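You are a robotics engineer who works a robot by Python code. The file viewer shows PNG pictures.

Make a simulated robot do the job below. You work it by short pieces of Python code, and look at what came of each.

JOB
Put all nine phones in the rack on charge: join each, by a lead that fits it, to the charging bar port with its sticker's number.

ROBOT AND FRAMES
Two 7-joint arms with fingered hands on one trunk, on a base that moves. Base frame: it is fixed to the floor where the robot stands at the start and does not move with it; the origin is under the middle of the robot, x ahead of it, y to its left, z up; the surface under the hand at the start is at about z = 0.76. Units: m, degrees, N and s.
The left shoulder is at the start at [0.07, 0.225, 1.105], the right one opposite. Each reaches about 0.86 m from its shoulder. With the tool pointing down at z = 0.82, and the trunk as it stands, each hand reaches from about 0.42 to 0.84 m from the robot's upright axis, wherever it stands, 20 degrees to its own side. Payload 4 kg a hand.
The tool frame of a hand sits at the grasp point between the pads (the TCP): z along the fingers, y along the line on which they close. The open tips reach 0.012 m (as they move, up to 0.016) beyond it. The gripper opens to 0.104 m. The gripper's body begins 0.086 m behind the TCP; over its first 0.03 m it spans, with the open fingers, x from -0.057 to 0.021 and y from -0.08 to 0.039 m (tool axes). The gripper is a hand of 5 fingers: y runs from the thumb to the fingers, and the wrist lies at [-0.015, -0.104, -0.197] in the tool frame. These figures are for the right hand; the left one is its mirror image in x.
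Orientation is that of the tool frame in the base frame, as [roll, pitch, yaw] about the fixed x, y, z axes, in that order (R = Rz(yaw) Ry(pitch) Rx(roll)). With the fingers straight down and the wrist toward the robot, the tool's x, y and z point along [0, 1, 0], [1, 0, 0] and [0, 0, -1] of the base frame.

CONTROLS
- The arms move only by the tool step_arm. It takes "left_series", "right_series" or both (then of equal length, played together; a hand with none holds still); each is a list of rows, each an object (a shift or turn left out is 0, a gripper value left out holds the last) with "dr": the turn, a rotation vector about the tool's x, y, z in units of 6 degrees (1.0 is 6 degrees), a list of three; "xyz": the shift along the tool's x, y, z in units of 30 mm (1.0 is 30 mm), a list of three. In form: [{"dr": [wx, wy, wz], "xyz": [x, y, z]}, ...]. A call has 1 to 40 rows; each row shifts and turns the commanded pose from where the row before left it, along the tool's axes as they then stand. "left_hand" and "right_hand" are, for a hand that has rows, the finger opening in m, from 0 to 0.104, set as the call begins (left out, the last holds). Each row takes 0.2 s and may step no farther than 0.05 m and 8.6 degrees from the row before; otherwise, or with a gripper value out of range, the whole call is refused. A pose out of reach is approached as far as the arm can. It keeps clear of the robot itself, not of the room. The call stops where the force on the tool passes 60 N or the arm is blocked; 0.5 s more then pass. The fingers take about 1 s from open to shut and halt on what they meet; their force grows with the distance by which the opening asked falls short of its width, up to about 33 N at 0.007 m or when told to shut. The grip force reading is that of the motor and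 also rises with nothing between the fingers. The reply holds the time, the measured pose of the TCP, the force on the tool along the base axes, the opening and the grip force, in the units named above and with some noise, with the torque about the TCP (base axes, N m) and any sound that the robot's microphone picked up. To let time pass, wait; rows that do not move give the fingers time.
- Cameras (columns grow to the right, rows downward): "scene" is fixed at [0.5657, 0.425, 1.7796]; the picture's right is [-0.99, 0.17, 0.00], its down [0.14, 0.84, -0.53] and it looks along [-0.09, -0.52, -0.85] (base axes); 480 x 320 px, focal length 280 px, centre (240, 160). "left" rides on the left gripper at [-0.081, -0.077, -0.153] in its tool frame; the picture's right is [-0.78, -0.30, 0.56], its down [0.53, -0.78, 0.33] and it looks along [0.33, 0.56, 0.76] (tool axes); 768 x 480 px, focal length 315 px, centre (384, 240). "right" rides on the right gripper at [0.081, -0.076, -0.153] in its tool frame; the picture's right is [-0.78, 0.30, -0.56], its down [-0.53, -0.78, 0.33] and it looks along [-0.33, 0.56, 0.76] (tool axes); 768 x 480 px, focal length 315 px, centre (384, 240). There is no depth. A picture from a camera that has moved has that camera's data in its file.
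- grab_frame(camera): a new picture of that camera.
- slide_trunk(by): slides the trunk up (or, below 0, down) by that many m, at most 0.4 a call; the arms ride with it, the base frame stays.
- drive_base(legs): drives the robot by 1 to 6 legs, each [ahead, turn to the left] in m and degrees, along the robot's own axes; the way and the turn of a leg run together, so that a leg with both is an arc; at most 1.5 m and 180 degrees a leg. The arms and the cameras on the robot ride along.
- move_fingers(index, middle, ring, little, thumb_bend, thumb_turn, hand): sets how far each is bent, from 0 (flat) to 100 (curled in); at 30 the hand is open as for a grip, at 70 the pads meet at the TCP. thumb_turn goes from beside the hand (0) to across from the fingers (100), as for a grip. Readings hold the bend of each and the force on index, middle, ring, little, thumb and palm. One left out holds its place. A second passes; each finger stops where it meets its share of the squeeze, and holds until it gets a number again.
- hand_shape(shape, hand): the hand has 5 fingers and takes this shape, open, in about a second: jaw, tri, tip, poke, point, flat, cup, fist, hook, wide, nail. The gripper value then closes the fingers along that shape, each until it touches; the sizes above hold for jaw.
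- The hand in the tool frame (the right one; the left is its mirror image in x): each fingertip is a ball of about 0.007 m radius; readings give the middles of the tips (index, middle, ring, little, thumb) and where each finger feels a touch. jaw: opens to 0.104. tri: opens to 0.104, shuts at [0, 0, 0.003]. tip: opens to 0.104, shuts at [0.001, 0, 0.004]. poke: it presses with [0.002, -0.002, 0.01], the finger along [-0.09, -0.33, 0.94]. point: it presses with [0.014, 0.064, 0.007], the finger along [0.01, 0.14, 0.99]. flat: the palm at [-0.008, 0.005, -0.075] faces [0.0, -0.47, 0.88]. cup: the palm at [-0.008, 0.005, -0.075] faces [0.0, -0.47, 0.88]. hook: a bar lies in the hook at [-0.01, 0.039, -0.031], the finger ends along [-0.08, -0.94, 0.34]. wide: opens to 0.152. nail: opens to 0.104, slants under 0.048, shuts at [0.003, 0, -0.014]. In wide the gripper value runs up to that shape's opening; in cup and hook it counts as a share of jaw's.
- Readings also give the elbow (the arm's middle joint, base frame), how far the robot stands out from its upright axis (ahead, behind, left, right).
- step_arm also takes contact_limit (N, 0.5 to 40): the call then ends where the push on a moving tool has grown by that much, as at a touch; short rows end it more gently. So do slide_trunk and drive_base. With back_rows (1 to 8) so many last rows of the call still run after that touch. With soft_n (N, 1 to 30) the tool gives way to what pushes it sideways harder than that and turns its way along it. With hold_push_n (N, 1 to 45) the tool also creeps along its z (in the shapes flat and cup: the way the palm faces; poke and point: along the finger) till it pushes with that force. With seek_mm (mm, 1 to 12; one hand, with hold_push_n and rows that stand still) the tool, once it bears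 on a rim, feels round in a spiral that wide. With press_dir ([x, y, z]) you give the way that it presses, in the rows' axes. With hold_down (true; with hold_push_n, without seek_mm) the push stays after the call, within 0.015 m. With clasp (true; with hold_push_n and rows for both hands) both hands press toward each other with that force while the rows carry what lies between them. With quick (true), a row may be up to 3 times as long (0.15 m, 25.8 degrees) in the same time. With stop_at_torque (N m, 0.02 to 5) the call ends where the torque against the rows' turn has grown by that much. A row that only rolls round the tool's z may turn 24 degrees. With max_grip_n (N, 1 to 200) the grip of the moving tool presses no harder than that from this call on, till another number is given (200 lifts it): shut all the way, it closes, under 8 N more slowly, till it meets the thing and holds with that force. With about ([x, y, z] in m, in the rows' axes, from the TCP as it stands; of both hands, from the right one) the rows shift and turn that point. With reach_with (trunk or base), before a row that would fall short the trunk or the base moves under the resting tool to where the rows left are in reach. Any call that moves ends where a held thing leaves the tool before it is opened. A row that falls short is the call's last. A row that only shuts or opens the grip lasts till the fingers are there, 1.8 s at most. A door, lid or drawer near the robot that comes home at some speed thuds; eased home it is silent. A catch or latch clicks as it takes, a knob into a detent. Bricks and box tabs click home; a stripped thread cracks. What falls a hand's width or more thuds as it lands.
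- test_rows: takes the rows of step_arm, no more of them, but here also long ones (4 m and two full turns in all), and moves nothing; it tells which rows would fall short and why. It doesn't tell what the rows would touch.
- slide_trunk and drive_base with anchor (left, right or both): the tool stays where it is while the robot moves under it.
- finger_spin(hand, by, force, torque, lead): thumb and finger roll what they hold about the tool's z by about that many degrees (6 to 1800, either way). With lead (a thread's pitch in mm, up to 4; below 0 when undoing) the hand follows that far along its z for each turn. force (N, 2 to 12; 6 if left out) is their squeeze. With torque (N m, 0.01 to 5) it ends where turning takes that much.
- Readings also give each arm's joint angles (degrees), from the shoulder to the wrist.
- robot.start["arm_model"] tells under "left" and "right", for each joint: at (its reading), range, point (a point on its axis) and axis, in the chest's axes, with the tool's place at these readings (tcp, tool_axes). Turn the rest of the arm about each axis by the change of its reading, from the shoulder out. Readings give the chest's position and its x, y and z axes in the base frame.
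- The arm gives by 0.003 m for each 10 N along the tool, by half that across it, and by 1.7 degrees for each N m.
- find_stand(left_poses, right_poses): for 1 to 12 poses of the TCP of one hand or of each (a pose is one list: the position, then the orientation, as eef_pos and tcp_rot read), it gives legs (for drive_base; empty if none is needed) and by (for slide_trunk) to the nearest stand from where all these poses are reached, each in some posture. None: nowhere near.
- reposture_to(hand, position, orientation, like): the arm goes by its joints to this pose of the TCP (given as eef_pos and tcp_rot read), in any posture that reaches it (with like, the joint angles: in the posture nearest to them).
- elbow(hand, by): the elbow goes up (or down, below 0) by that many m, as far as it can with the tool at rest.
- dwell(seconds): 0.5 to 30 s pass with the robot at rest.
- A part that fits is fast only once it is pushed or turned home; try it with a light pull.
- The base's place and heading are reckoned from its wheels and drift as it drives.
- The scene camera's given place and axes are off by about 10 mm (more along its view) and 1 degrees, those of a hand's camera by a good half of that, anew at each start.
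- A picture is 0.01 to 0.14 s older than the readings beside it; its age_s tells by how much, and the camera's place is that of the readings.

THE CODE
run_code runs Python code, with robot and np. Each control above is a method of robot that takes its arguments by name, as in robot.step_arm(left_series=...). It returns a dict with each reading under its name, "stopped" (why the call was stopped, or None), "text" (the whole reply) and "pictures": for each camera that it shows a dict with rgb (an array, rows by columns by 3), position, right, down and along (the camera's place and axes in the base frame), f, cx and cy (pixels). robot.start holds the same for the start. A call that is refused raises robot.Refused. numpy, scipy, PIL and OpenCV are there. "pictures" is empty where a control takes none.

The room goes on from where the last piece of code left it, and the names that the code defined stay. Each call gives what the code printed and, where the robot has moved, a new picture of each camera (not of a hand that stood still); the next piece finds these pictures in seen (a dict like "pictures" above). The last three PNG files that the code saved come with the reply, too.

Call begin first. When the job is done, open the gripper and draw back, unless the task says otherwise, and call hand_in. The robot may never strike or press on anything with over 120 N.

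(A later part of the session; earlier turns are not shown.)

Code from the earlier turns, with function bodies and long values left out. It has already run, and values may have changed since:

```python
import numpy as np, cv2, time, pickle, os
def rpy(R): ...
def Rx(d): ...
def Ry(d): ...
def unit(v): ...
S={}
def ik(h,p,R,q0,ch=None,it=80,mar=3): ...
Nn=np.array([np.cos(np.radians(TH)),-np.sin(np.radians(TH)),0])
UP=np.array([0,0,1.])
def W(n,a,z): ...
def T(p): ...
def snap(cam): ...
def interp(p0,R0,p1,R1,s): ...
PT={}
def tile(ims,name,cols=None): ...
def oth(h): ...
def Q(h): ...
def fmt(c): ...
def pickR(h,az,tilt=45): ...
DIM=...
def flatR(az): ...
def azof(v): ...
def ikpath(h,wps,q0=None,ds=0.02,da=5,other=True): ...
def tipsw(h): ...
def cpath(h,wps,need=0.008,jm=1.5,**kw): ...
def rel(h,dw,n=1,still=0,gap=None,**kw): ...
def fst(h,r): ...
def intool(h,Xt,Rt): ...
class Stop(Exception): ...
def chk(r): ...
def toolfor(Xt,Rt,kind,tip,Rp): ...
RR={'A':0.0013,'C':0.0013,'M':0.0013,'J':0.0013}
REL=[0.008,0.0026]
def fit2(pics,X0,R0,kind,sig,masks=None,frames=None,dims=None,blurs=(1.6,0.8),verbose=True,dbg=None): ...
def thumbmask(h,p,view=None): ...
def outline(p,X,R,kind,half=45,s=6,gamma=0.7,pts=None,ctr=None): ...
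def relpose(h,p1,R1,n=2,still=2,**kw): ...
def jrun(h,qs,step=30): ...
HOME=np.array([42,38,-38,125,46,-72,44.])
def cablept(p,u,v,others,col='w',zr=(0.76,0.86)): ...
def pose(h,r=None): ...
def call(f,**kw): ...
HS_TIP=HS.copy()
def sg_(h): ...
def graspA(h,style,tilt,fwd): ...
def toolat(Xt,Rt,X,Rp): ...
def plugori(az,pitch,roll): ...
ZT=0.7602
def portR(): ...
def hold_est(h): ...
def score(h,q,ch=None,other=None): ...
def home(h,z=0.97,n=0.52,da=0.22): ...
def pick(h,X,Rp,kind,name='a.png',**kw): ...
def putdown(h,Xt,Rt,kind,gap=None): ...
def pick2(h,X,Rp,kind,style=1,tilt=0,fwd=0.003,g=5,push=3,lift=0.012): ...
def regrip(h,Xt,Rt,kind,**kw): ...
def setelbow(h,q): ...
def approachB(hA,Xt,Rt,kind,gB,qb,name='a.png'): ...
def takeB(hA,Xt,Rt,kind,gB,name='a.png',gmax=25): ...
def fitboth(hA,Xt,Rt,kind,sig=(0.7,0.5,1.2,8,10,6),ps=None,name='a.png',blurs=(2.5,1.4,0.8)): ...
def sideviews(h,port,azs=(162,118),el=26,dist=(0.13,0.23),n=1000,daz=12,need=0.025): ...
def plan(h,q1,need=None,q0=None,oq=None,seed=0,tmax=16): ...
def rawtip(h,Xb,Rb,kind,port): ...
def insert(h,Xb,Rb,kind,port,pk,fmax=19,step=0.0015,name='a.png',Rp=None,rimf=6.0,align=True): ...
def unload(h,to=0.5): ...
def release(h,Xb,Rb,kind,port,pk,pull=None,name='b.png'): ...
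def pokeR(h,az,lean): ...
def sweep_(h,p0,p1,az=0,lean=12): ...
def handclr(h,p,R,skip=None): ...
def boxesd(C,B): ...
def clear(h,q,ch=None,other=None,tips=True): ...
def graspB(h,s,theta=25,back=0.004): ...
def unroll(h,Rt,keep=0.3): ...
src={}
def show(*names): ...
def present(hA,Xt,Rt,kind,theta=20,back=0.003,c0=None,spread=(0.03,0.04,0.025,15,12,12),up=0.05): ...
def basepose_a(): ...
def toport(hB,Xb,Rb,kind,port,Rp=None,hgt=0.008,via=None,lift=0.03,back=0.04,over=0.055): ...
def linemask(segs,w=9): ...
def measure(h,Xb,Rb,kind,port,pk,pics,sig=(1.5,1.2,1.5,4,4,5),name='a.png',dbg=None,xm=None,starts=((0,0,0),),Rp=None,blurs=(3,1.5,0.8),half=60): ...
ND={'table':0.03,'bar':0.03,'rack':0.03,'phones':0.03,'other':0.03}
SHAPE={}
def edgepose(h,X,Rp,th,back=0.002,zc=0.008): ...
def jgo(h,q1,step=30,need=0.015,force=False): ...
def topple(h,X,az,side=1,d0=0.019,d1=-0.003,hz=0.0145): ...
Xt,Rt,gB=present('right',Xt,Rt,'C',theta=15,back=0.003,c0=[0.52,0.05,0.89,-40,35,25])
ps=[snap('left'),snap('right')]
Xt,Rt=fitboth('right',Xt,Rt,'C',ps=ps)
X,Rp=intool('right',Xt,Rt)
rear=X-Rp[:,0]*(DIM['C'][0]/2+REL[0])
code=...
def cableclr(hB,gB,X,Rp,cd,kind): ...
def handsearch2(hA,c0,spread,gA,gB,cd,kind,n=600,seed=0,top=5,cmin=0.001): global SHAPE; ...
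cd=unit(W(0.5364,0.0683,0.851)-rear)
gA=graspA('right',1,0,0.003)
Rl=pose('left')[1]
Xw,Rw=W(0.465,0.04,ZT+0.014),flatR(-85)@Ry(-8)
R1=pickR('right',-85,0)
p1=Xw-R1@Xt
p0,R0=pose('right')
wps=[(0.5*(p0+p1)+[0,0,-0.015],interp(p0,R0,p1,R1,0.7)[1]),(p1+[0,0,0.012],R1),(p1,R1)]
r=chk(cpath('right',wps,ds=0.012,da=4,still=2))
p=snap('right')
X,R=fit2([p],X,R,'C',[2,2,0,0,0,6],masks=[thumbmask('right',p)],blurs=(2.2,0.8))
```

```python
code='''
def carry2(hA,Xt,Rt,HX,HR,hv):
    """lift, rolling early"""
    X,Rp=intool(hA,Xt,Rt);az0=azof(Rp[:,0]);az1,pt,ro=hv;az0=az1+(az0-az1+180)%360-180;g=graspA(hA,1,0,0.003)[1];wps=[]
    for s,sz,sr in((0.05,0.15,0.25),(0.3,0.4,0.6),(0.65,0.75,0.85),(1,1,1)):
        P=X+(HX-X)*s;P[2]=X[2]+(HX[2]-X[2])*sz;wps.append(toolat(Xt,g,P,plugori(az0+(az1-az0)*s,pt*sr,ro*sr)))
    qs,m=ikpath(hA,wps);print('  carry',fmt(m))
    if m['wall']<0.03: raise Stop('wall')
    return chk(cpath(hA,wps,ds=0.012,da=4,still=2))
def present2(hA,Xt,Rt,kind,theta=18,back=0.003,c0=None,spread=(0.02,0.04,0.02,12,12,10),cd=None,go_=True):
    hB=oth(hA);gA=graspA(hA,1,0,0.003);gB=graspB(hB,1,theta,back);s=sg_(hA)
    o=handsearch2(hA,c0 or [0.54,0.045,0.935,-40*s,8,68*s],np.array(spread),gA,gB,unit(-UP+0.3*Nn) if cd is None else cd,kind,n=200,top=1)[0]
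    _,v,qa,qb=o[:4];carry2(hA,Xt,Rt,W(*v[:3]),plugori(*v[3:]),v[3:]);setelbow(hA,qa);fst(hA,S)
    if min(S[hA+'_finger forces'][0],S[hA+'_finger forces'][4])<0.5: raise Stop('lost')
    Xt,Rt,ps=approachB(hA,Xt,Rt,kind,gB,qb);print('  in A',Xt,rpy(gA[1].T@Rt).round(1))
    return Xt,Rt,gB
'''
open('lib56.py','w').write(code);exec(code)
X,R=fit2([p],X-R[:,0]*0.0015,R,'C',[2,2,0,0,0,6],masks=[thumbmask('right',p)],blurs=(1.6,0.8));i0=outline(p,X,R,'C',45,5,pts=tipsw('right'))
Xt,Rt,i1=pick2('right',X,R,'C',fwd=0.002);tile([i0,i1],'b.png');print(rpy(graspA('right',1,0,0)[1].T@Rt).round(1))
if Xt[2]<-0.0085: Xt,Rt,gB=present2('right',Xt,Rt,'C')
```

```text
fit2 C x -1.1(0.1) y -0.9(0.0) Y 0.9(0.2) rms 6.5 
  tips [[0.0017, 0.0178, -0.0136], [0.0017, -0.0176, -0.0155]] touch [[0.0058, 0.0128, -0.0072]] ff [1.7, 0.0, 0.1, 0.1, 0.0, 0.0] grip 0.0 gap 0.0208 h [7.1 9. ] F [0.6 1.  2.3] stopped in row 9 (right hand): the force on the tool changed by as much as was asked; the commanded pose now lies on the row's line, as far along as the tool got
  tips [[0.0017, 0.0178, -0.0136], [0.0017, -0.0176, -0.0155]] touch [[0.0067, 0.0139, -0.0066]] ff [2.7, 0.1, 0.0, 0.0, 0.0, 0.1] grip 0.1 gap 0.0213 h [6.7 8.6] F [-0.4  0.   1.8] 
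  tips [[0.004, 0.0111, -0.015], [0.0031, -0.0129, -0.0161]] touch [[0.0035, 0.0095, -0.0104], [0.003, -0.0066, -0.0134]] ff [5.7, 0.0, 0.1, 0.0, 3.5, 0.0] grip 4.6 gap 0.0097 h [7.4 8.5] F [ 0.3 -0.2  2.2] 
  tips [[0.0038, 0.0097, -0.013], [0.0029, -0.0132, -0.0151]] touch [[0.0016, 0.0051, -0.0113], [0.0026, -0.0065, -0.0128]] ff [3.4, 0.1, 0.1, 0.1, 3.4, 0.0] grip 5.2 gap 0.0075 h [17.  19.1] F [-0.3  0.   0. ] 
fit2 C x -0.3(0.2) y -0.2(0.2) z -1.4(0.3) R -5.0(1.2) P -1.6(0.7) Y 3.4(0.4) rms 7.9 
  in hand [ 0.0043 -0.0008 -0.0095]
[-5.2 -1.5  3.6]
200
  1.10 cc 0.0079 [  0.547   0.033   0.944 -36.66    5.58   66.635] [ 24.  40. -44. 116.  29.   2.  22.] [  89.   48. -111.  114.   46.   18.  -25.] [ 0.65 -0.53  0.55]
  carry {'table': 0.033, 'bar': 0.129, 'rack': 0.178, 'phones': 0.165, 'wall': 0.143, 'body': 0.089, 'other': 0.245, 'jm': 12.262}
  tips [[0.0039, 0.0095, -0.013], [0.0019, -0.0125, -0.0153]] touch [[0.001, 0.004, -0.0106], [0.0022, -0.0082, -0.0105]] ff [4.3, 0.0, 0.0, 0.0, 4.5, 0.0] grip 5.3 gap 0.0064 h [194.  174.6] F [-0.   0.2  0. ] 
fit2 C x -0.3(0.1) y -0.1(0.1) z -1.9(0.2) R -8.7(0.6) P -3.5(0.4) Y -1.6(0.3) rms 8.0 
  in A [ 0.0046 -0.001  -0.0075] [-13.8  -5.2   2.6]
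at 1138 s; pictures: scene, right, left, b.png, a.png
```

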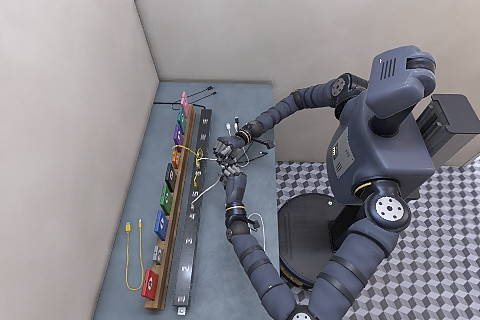

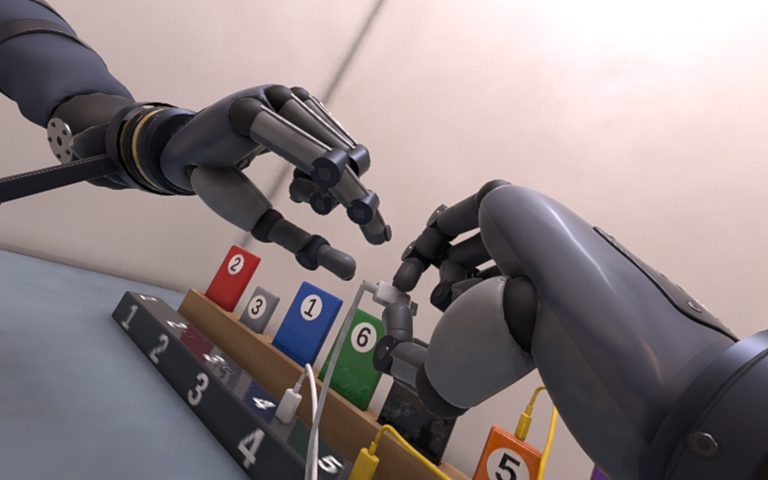

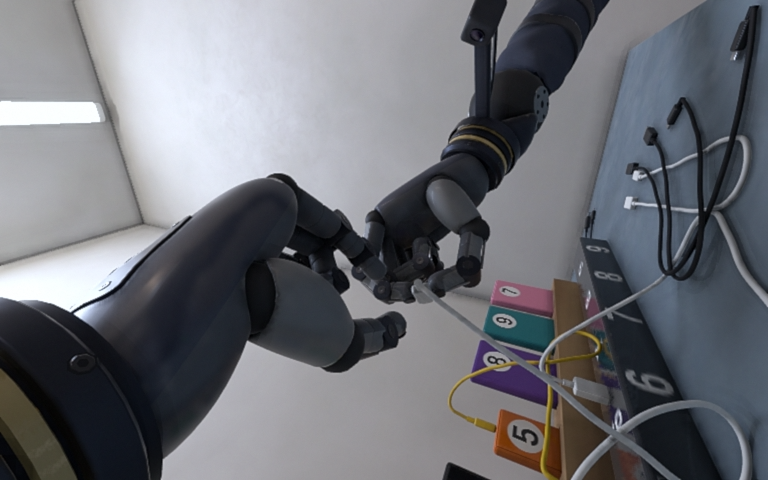

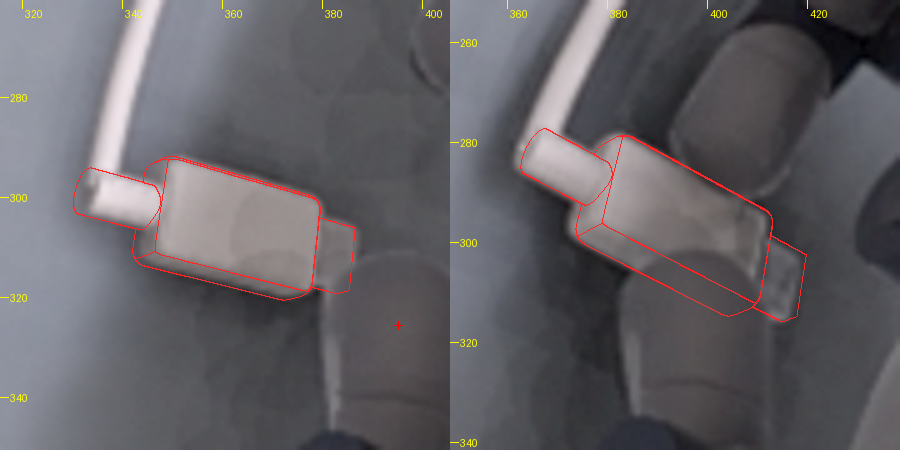

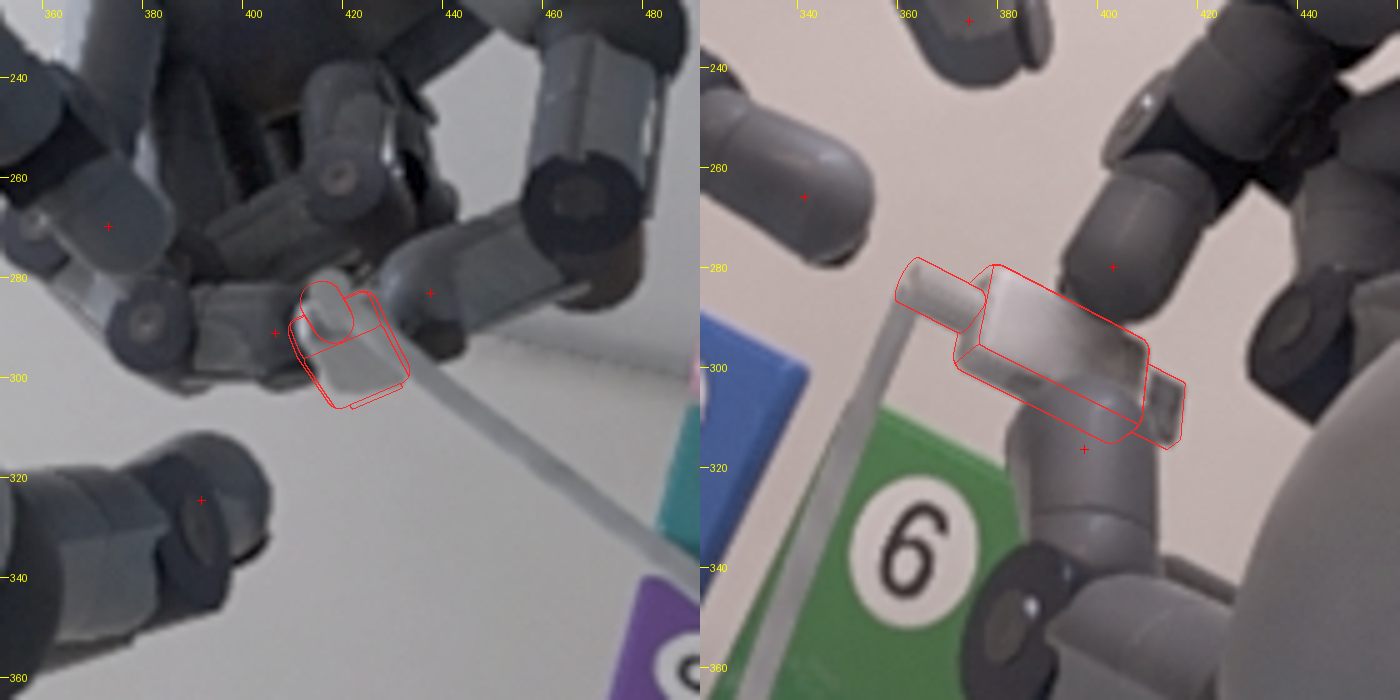

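```python
Xt,Rt=fitboth('right',Xt,Rt,'C',sig=(0.7,0.5,0.8,5,5,4),name='b.png',blurs=(1.4,0.8));print(Xt,rpy(graspA('right',1,0,0)[1].T@Rt).round(1))
Xb,Rb=takeB('right',Xt,Rt,'C',gB,gmax=17);print(Xb)
```

```text
fit2 C x -0.7(0.1) y -1.1(0.1) z 1.3(0.1) R 0.2(0.6) P 1.0(0.3) Y 0.2(0.3) rms 7.7 
[ 0.0053 -0.0019 -0.009 ] [-13.6  -4.2   2.6]
  tips [[-0.0011, 0.0079, 0.0033], [-0.001, -0.01, 0.0013]] touch [[0.0002, 0.005, 0.003], [-0.0007, -0.0044, 0.0028]] ff [3.2, 0.0, 0.0, 0.1, 2.9, 0.0] grip 4.4 gap 0.0084 h [186.6 176.4] F [-1.2  0.9 -0.1] 
  tips [[-0.0022, 0.0056, 0.0042], [0.0018, -0.0094, 0.0021]] touch [[0.0008, 0.003, 0.0032], [0.0003, -0.0037, 0.0029]] ff [14.5, 0.0, 0.0, 0.0, 14.5, 0.1] grip 17.2 gap 0.0025 h [184.1 178.6] F [ 0.1 -0.1  0. ] 
[ 0.0006 -0.0002  0.006 ]
at 1149 s; pictures: scene, right, left, b.png, a.png
```

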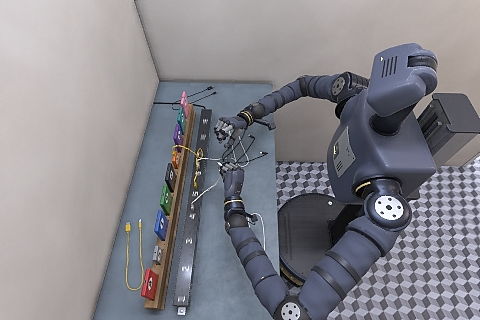

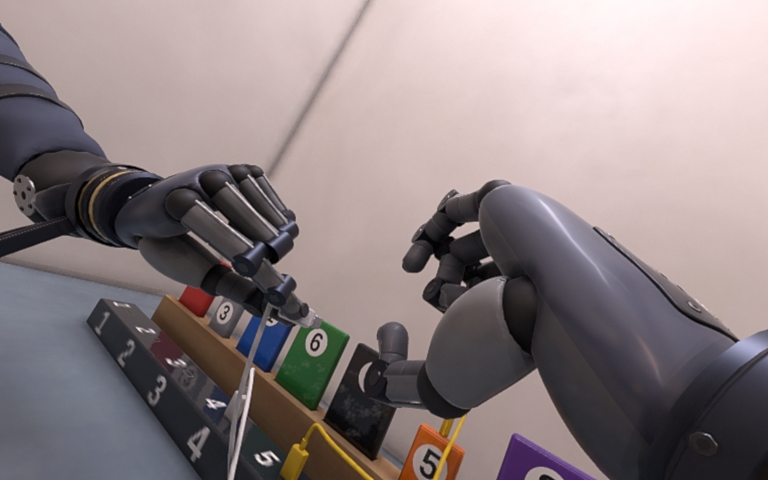

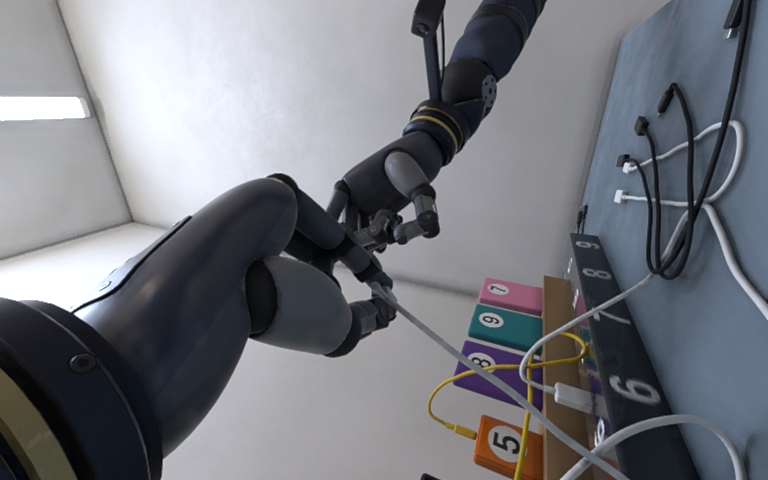

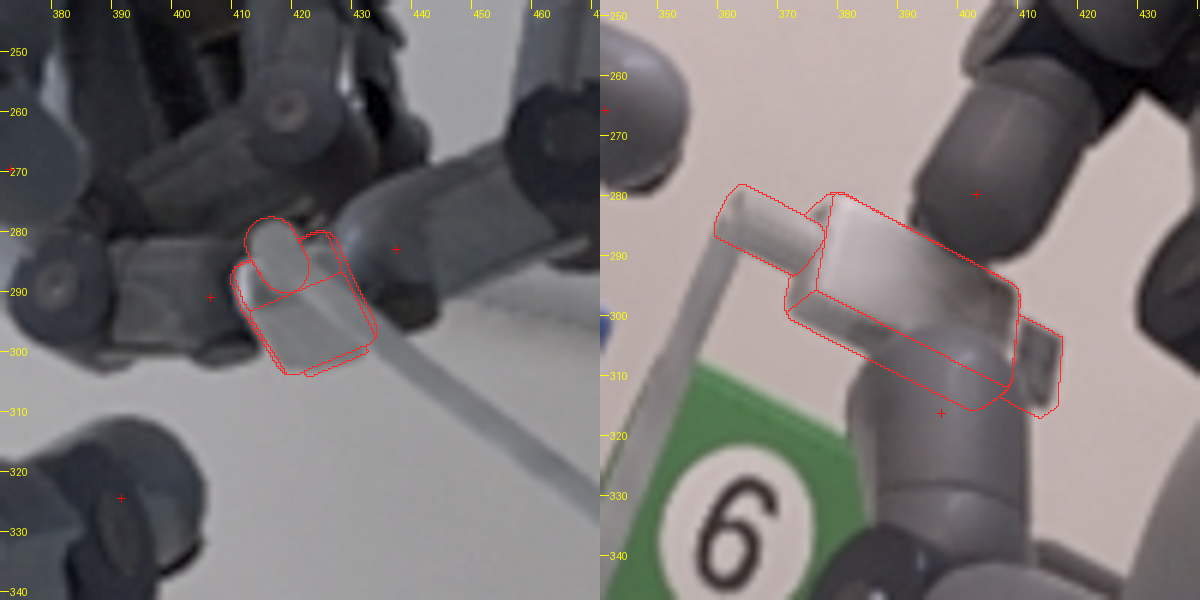

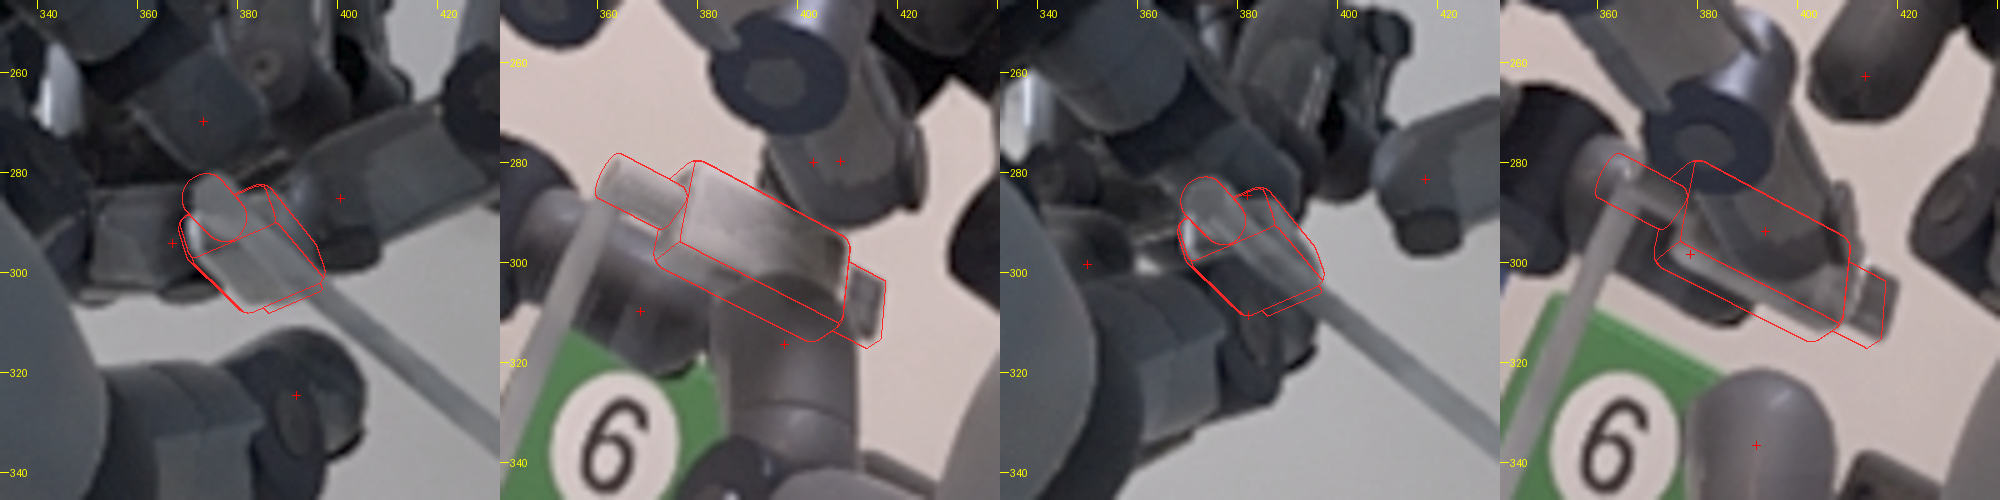

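```python
h='left';home('right',1.02,da=0.25);port=PT['p4'][0]
toport(h,Xb,Rb,'C',port,hgt=0.008,lift=0.04,back=0.07,over=0.06)
QV={'r120':np.array([44,21,-36,95,82,-71,144.]),'r169':np.array([71,25,-69,96,-6,-68,17.])}
SV=[]
for k in ('r120','r169'): jrun('right',plan('right',QV[k],need=ND));SV.append(snap('right'))
Xb1,Rb1=measure(h,Xb,Rb,'C',port,'C',SV,sig=(1.2,1.2,1.2,8,4,4),blurs=(2.5,1.4,0.8))
```

```text
tips [[-0.0022, 0.0056, 0.0042], [0.0015, -0.0081, 0.0028]] touch [[-0.0011, 0.0034, 0.0029], [0.0003, -0.0045, 0.0031]] ff [15.9, 0.0, 0.0, 0.0, 15.8, 0.1] grip 17.1 gap 0.0023 h [186.1 186.3] F [ 0.2 -0.1 -0.3] 
Traceback (most recent call last):
  File "code145", line 5, in <module>
    for k in ('r120','r169'): jrun('right',plan('right',QV[k],need=ND));SV.append(snap('right'))
                              ~~~~^^^^^^^^^^^^^^^^^^^^^^^^^^^^^^^^^^^^^
Stop: posture {'table': 0.196, 'bar': 0.17, 'rack': 0.175, 'phones': 0.101, 'wall': 0.161, 'body': 0.246, 'other': 0.002, 'soft': 0.07}
at 1181 s; pictures: scene, right, left
```

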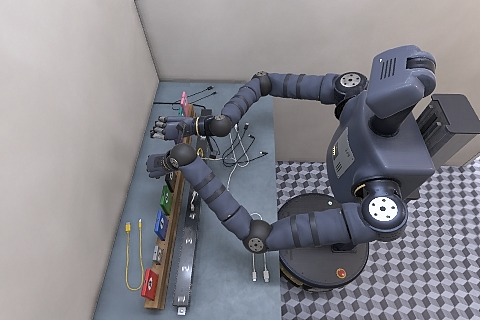

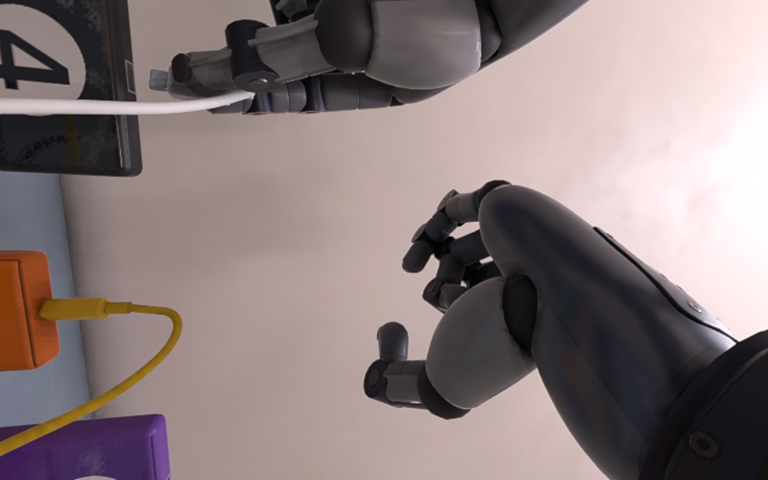

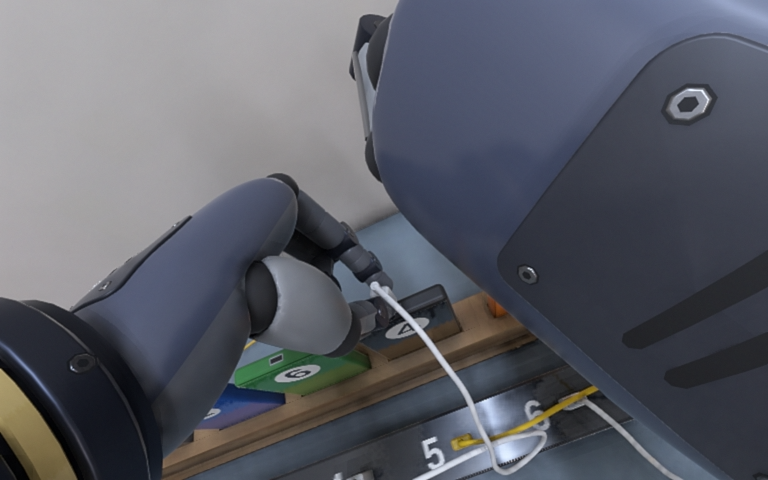

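```python
r=call(robot.dwell,seconds=0.5);print(r['left_ft_force'],r['right_ft_force'])
SV.append(snap('right'))
chk(rel('right',W(-0.01,-0.035,0),3,2));print(fmt(clear('right',Q('right'),other=Q('left'))))
Xb1,Rb1=measure(h,Xb,Rb,'C',port,'C',SV,sig=(1.2,1.2,1.2,8,4,4),blurs=(2.5,1.4,0.8),xm=[None,[[(110,108),(190,106),(235,98),(255,93)]]])
```

```text
[0.1, -1.6, 0.1] [-0.7, 0.9, 0.5]
{'table': 0.194, 'bar': 0.172, 'rack': 0.18, 'phones': 0.096, 'wall': 0.172, 'body': 0.248, 'other': 0.028, 'soft': 0.07}
  rim score 0.78 [ 1.6 -0.8  0.3]
  rim score 0.76 [-0.4 -0.7 -1.2]
fit2 C x 0.6(0.0) y -0.1(0.1) z -0.5(0.0) R 22.5(0.3) P 5.3(0.1) Y -5.8(0.2) rms 10.4 
  tip-port mm [-0.64 -1.46  8.02] turn n,a,z deg [ -5.6   5.5 -22.4] Xb [ 0.0006 -0.0006  0.0066]
at 1182 s; pictures: scene, right, a.png
```

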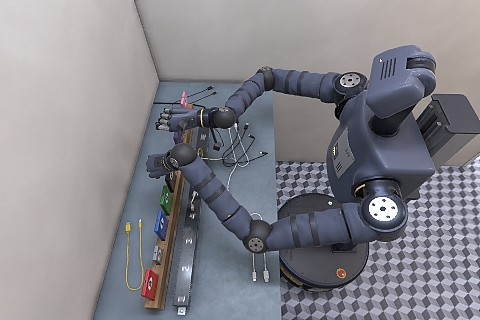

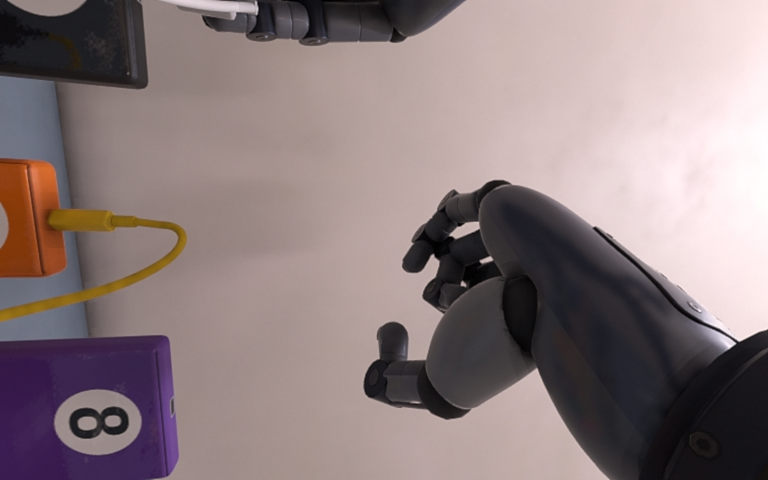

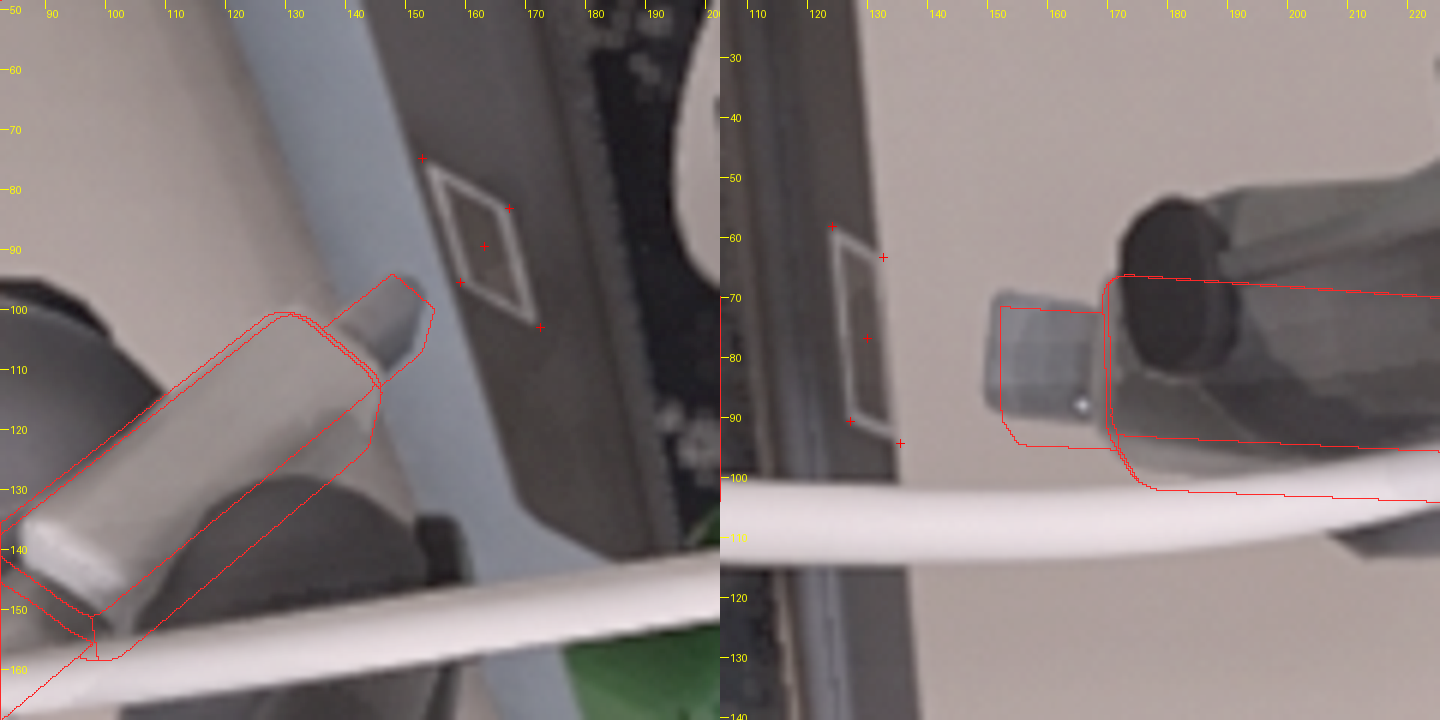

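```python
XM=[[[(80,164),(140,155),(205,146)]],[[(110,108),(190,106),(235,98),(255,93)]]]
Xb2,Rb2=measure(h,Xb1,Rb1,'C',port,'C',SV,sig=(1.2,1.2,1.2,8,4,4),blurs=(1.6,0.8),xm=XM,starts=((1,1,0),(1.5,0,3),(1,2,-3)));fst(h,S)
```

```text
rim score 0.78 [ 1.6 -0.8  0.3]
  rim score 0.76 [-0.4 -0.7 -1.2]
fit2 C x -0.8(0.0) y -1.9(0.1) z -0.7(0.0) R -5.8(0.5) P 0.8(0.2) Y 2.2(0.3) rms 8.7 
fit2 C x -0.9(0.0) y -1.9(0.1) z -1.0(0.0) R -7.5(0.5) P -1.1(0.1) Y 8.5(0.2) rms 8.1 
fit2 C x -0.1(0.0) y -0.0(0.1) z 0.5(0.0) R 4.9(0.4) P -0.8(0.1) Y 2.7(0.3) rms 9.0 
  tip-port mm [-0.91  0.16  7.58] turn n,a,z deg [  5.8   2.3 -15.2] Xb [-0.0007 -0.0023  0.0074]
  tips [[-0.0022, 0.0056, 0.0042], [0.0015, -0.0081, 0.0028]] touch [[-0.0007, 0.003, 0.003], [0.0005, -0.004, 0.0026]] ff [16.1, 0.0, 0.0, 0.0, 15.8, 0.1] grip 16.6 gap 0.0023 h [186.1 186.4] F [0.1 0.3 0.1]
at 1182 s; pictures: a.png
```

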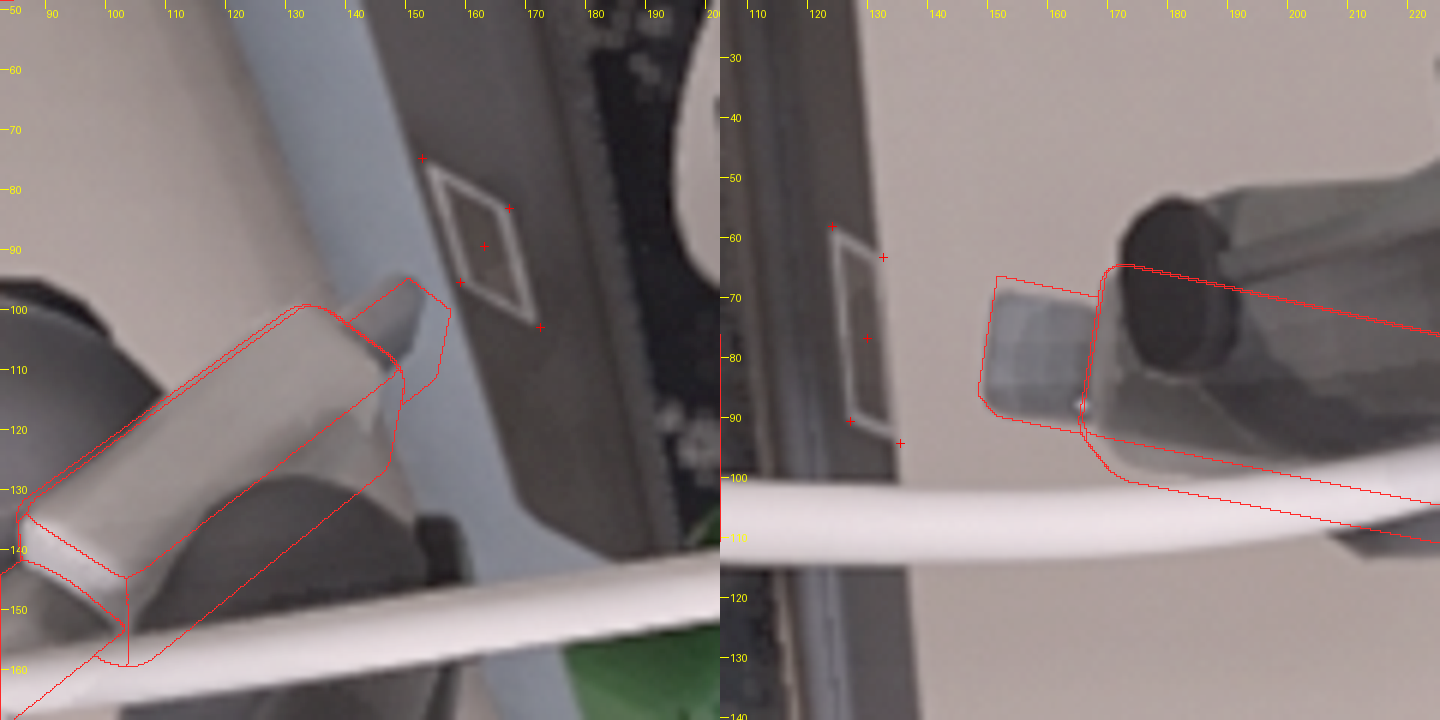

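```python
code=open('lib53.py').read().replace("R0=Rw@Rz(s[2]);","R0=Rw@Rz(s[2])@Rx(s[3] if len(s)>3 else 0);")
open('lib57.py','w').write(code);exec(code)
Xb3,Rb3=measure(h,Xb2,Rb2,'C',port,'C',SV,sig=(1.2,1.2,1.2,8,4,4),blurs=(1.2,0.8),xm=XM,starts=((0,0,-3,12),(0,0.5,-3,22),(0,0,0,30)),dbg='b.png')
```

```text
rim score 0.78 [ 1.6 -0.8  0.3]
  rim score 0.76 [-0.4 -0.7 -1.2]
fit2 C x 0.0(0.0) y 0.0(0.1) z -0.0(0.0) R -11.8(0.4) P 0.6(0.1) Y 2.7(0.2) rms 8.0 
fit2 C x 0.0(0.0) y -0.4(0.1) z 0.1(0.0) R -19.9(0.4) P 1.2(0.1) Y 1.4(0.2) rms 8.3 
fit2 C x 0.4(0.0) y 2.4(0.1) z -0.8(0.0) R 7.4(0.3) P -3.8(0.2) Y -10.0(0.3) rms 9.0 
  tip-port mm [-1.02  0.13  7.56] turn n,a,z deg [  5.6   2.7 -15.4] Xb [-0.0007 -0.0023  0.0074]
at 1182 s; pictures: b.png, a.png
```

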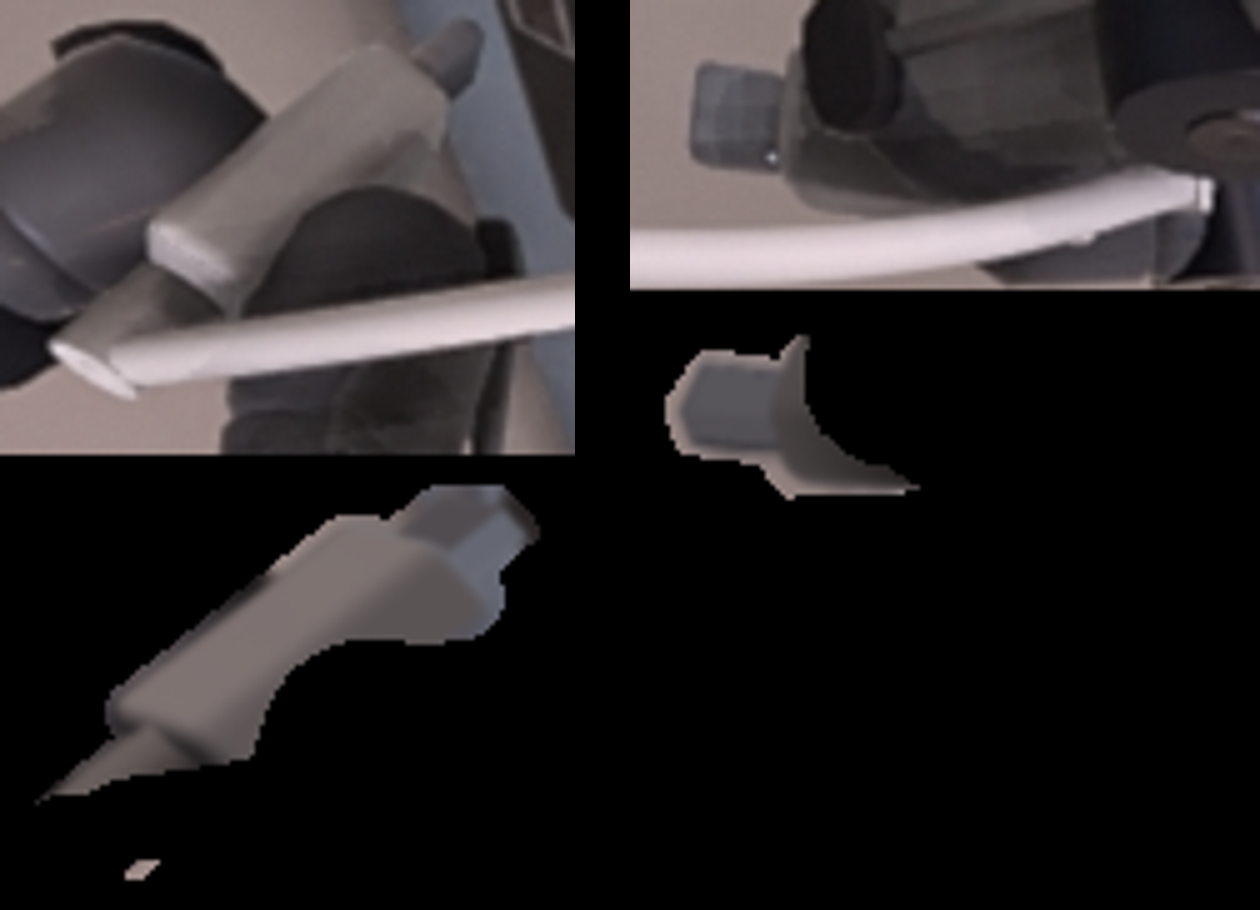

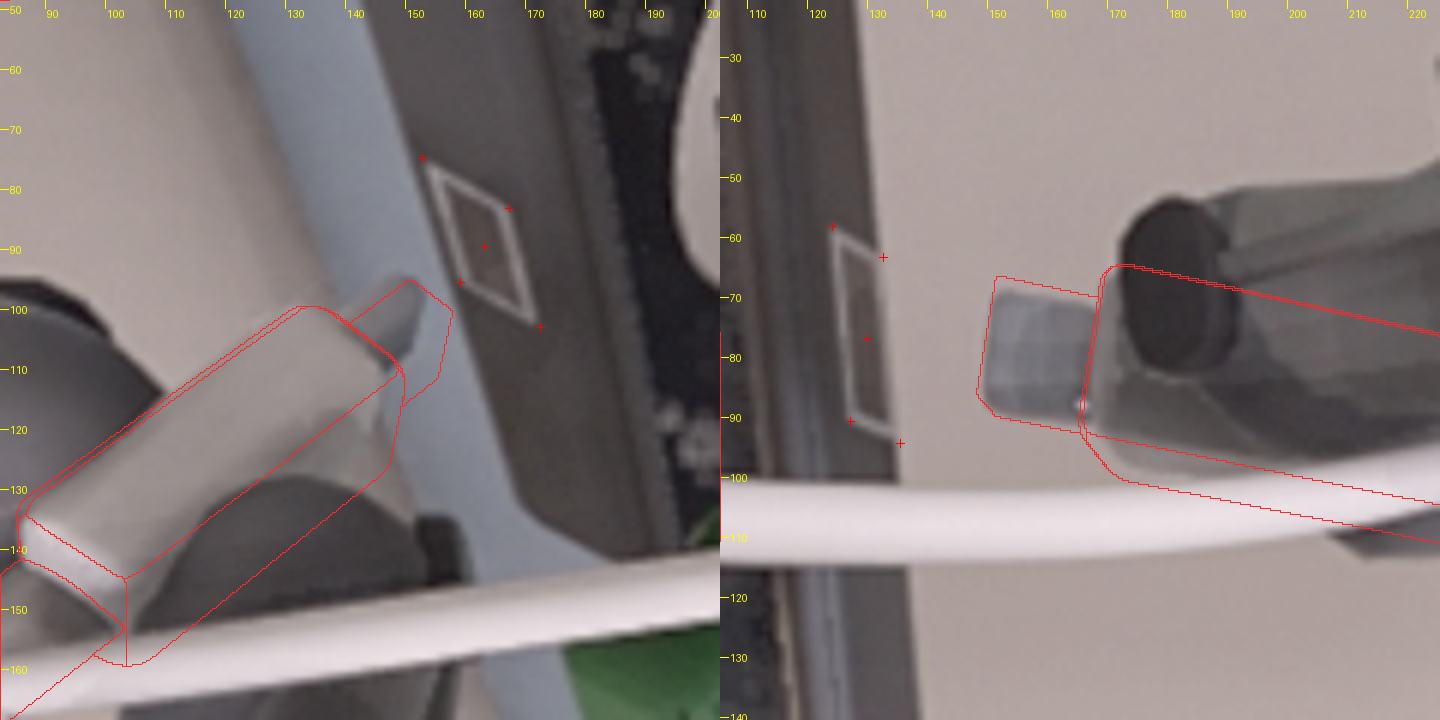

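```python
show('sdparts','render');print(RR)
```

```text
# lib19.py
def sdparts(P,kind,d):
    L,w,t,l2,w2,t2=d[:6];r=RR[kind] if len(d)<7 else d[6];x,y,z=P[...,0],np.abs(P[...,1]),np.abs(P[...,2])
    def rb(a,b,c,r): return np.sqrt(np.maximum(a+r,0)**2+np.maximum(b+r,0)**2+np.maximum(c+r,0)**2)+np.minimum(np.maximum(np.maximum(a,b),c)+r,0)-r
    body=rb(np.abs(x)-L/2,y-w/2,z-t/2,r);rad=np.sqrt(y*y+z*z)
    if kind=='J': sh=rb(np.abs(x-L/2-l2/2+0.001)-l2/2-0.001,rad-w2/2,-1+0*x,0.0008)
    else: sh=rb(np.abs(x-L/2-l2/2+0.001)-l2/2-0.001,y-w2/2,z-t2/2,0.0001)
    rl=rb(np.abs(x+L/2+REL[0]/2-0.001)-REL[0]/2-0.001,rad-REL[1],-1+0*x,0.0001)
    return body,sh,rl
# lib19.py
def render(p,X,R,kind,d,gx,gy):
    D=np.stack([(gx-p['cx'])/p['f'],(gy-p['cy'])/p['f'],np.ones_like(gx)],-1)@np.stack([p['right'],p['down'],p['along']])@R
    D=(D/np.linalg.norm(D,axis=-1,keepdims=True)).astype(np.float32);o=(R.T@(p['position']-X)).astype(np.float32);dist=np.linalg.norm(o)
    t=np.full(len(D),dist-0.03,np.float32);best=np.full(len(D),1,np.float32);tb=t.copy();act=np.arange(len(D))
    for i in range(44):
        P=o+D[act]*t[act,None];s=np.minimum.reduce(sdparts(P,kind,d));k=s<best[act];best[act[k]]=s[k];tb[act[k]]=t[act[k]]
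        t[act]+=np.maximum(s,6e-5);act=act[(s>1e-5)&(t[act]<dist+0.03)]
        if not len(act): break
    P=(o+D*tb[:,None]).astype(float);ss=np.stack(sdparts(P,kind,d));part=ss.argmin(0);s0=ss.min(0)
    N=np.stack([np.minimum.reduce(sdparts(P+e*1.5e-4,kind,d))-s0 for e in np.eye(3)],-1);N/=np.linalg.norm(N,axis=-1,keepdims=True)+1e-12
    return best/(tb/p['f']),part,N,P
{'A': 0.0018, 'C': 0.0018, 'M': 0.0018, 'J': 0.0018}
at 1182 s; pictures: none, as the robot has not moved
```

```python
c1=src['sdparts'][1].replace("y-w2/2,z-t2/2,0.0001)","y-w2/2,z-t2/2,0.0001 if kind=='A' else 0.0008)")
c2=open('lib57.py').read().replace("np.diag([1e-4]+[0.05]*(A.shape[1]-1))","np.diag([1e-4]+[0.05]*8+[SREG[0]]*2+[0.05]*3)")
assert c2!=open('lib57.py').read()
code=c1+'\nSREG=[20.]\n'+c2
open('lib58.py','w').write(code);exec(code)
Xb3,Rb3=measure(h,Xb2,Rb2,'C',port,'C',SV,sig=(1.2,1.2,1.2,8,4,4),blurs=(1.2,0.8),xm=XM,starts=((0,0,0,0),(0,0,-3,12),(0,0.5,-3,22)))
```

```text
rim score 0.78 [ 1.6 -0.8  0.3]
  rim score 0.76 [-0.4 -0.7 -1.2]
fit2 C x -0.1(0.0) y -0.3(0.1) z -0.1(0.0) R 0.6(0.4) P 0.5(0.1) Y 0.4(0.2) rms 8.3 
fit2 C x 0.0(0.0) y 0.0(0.1) z 0.0(0.0) R -11.1(0.5) P 0.8(0.1) Y 2.4(0.2) rms 8.2 
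fit2 C x -0.3(0.0) y -1.3(0.1) z -0.2(0.0) R -19.5(0.5) P 3.0(0.1) Y 1.9(0.2) rms 8.6 
  tip-port mm [-1.05  0.03  7.52] turn n,a,z deg [  5.3   2.9 -16.1] Xb [-0.0007 -0.0023  0.0075]
at 1182 s; pictures: a.png
```

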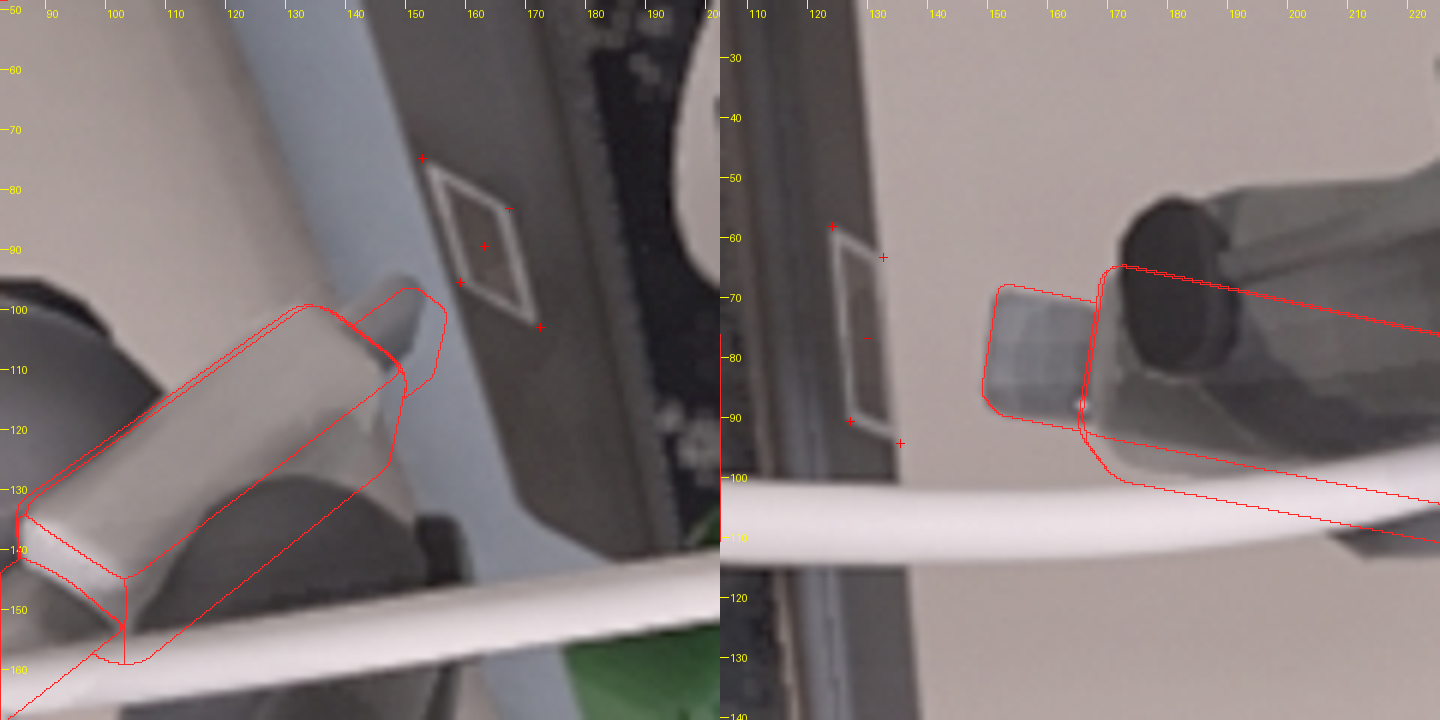

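```python
Xb,Rb=Xb3,Rb3@Rx(7)
home('right',1.02,da=0.25)
pi,Ri=toolfor(Xb,Rb,'C',port+[0,0,0.005],portR());print(handclr(h,*toolfor(Xb,Rb,'C',port+[0,0,-0.007],portR()),4))
hold_est(h);r=chk(relpose(h,pi,Ri,n=6,still=3));fst(h,r)
print(fmt(clear('right',QV['r120'],other=Q('left'))))
SV=sideviews(h,port,azs=(120,175),el=22,daz=10,n=1500)
Xb1,Rb1=measure(h,Xb,Rb,'C',port,'C',SV,sig=(1.2,1.2,1.2,8,4,4),blurs=(2,0.8))
```

```text
[(4, (np.float64(0.032), 1)), (6, (np.float64(0.035), 10))]
  tips [[-0.0022, 0.0056, 0.0042], [0.0015, -0.0081, 0.0028]] touch [[-0.001, 0.0036, 0.0025], [0.0011, -0.004, 0.0028]] ff [15.9, 0.0, 0.0, 0.0, 15.6, 0.0] grip 16.8 gap 0.0023 h [183.8 183.1] F [-0.6  0.2  0. ] 
{'table': 0.07, 'bar': 0.091, 'rack': 0.111, 'phones': 0.08, 'wall': 0.241, 'body': 0.197, 'other': 0.051, 'soft': 0.027}
  rim score 0.80 [ 0.7 -0.8 -0.7]
  rim score 0.42 [-0.3 -0.8 -1.3]
fit2 C x -0.6(0.0) y 0.9(0.0) z -0.2(0.1) R -10.6(0.5) P -3.2(0.1) Y 1.8(0.2) rms 9.5 
  tip-port mm [-0.15  0.48  4.93] turn n,a,z deg [ 1.6 -3.4 10.1] Xb [-0.0001 -0.0021  0.0066]
at 1200 s; pictures: scene, right, left, a.png
```

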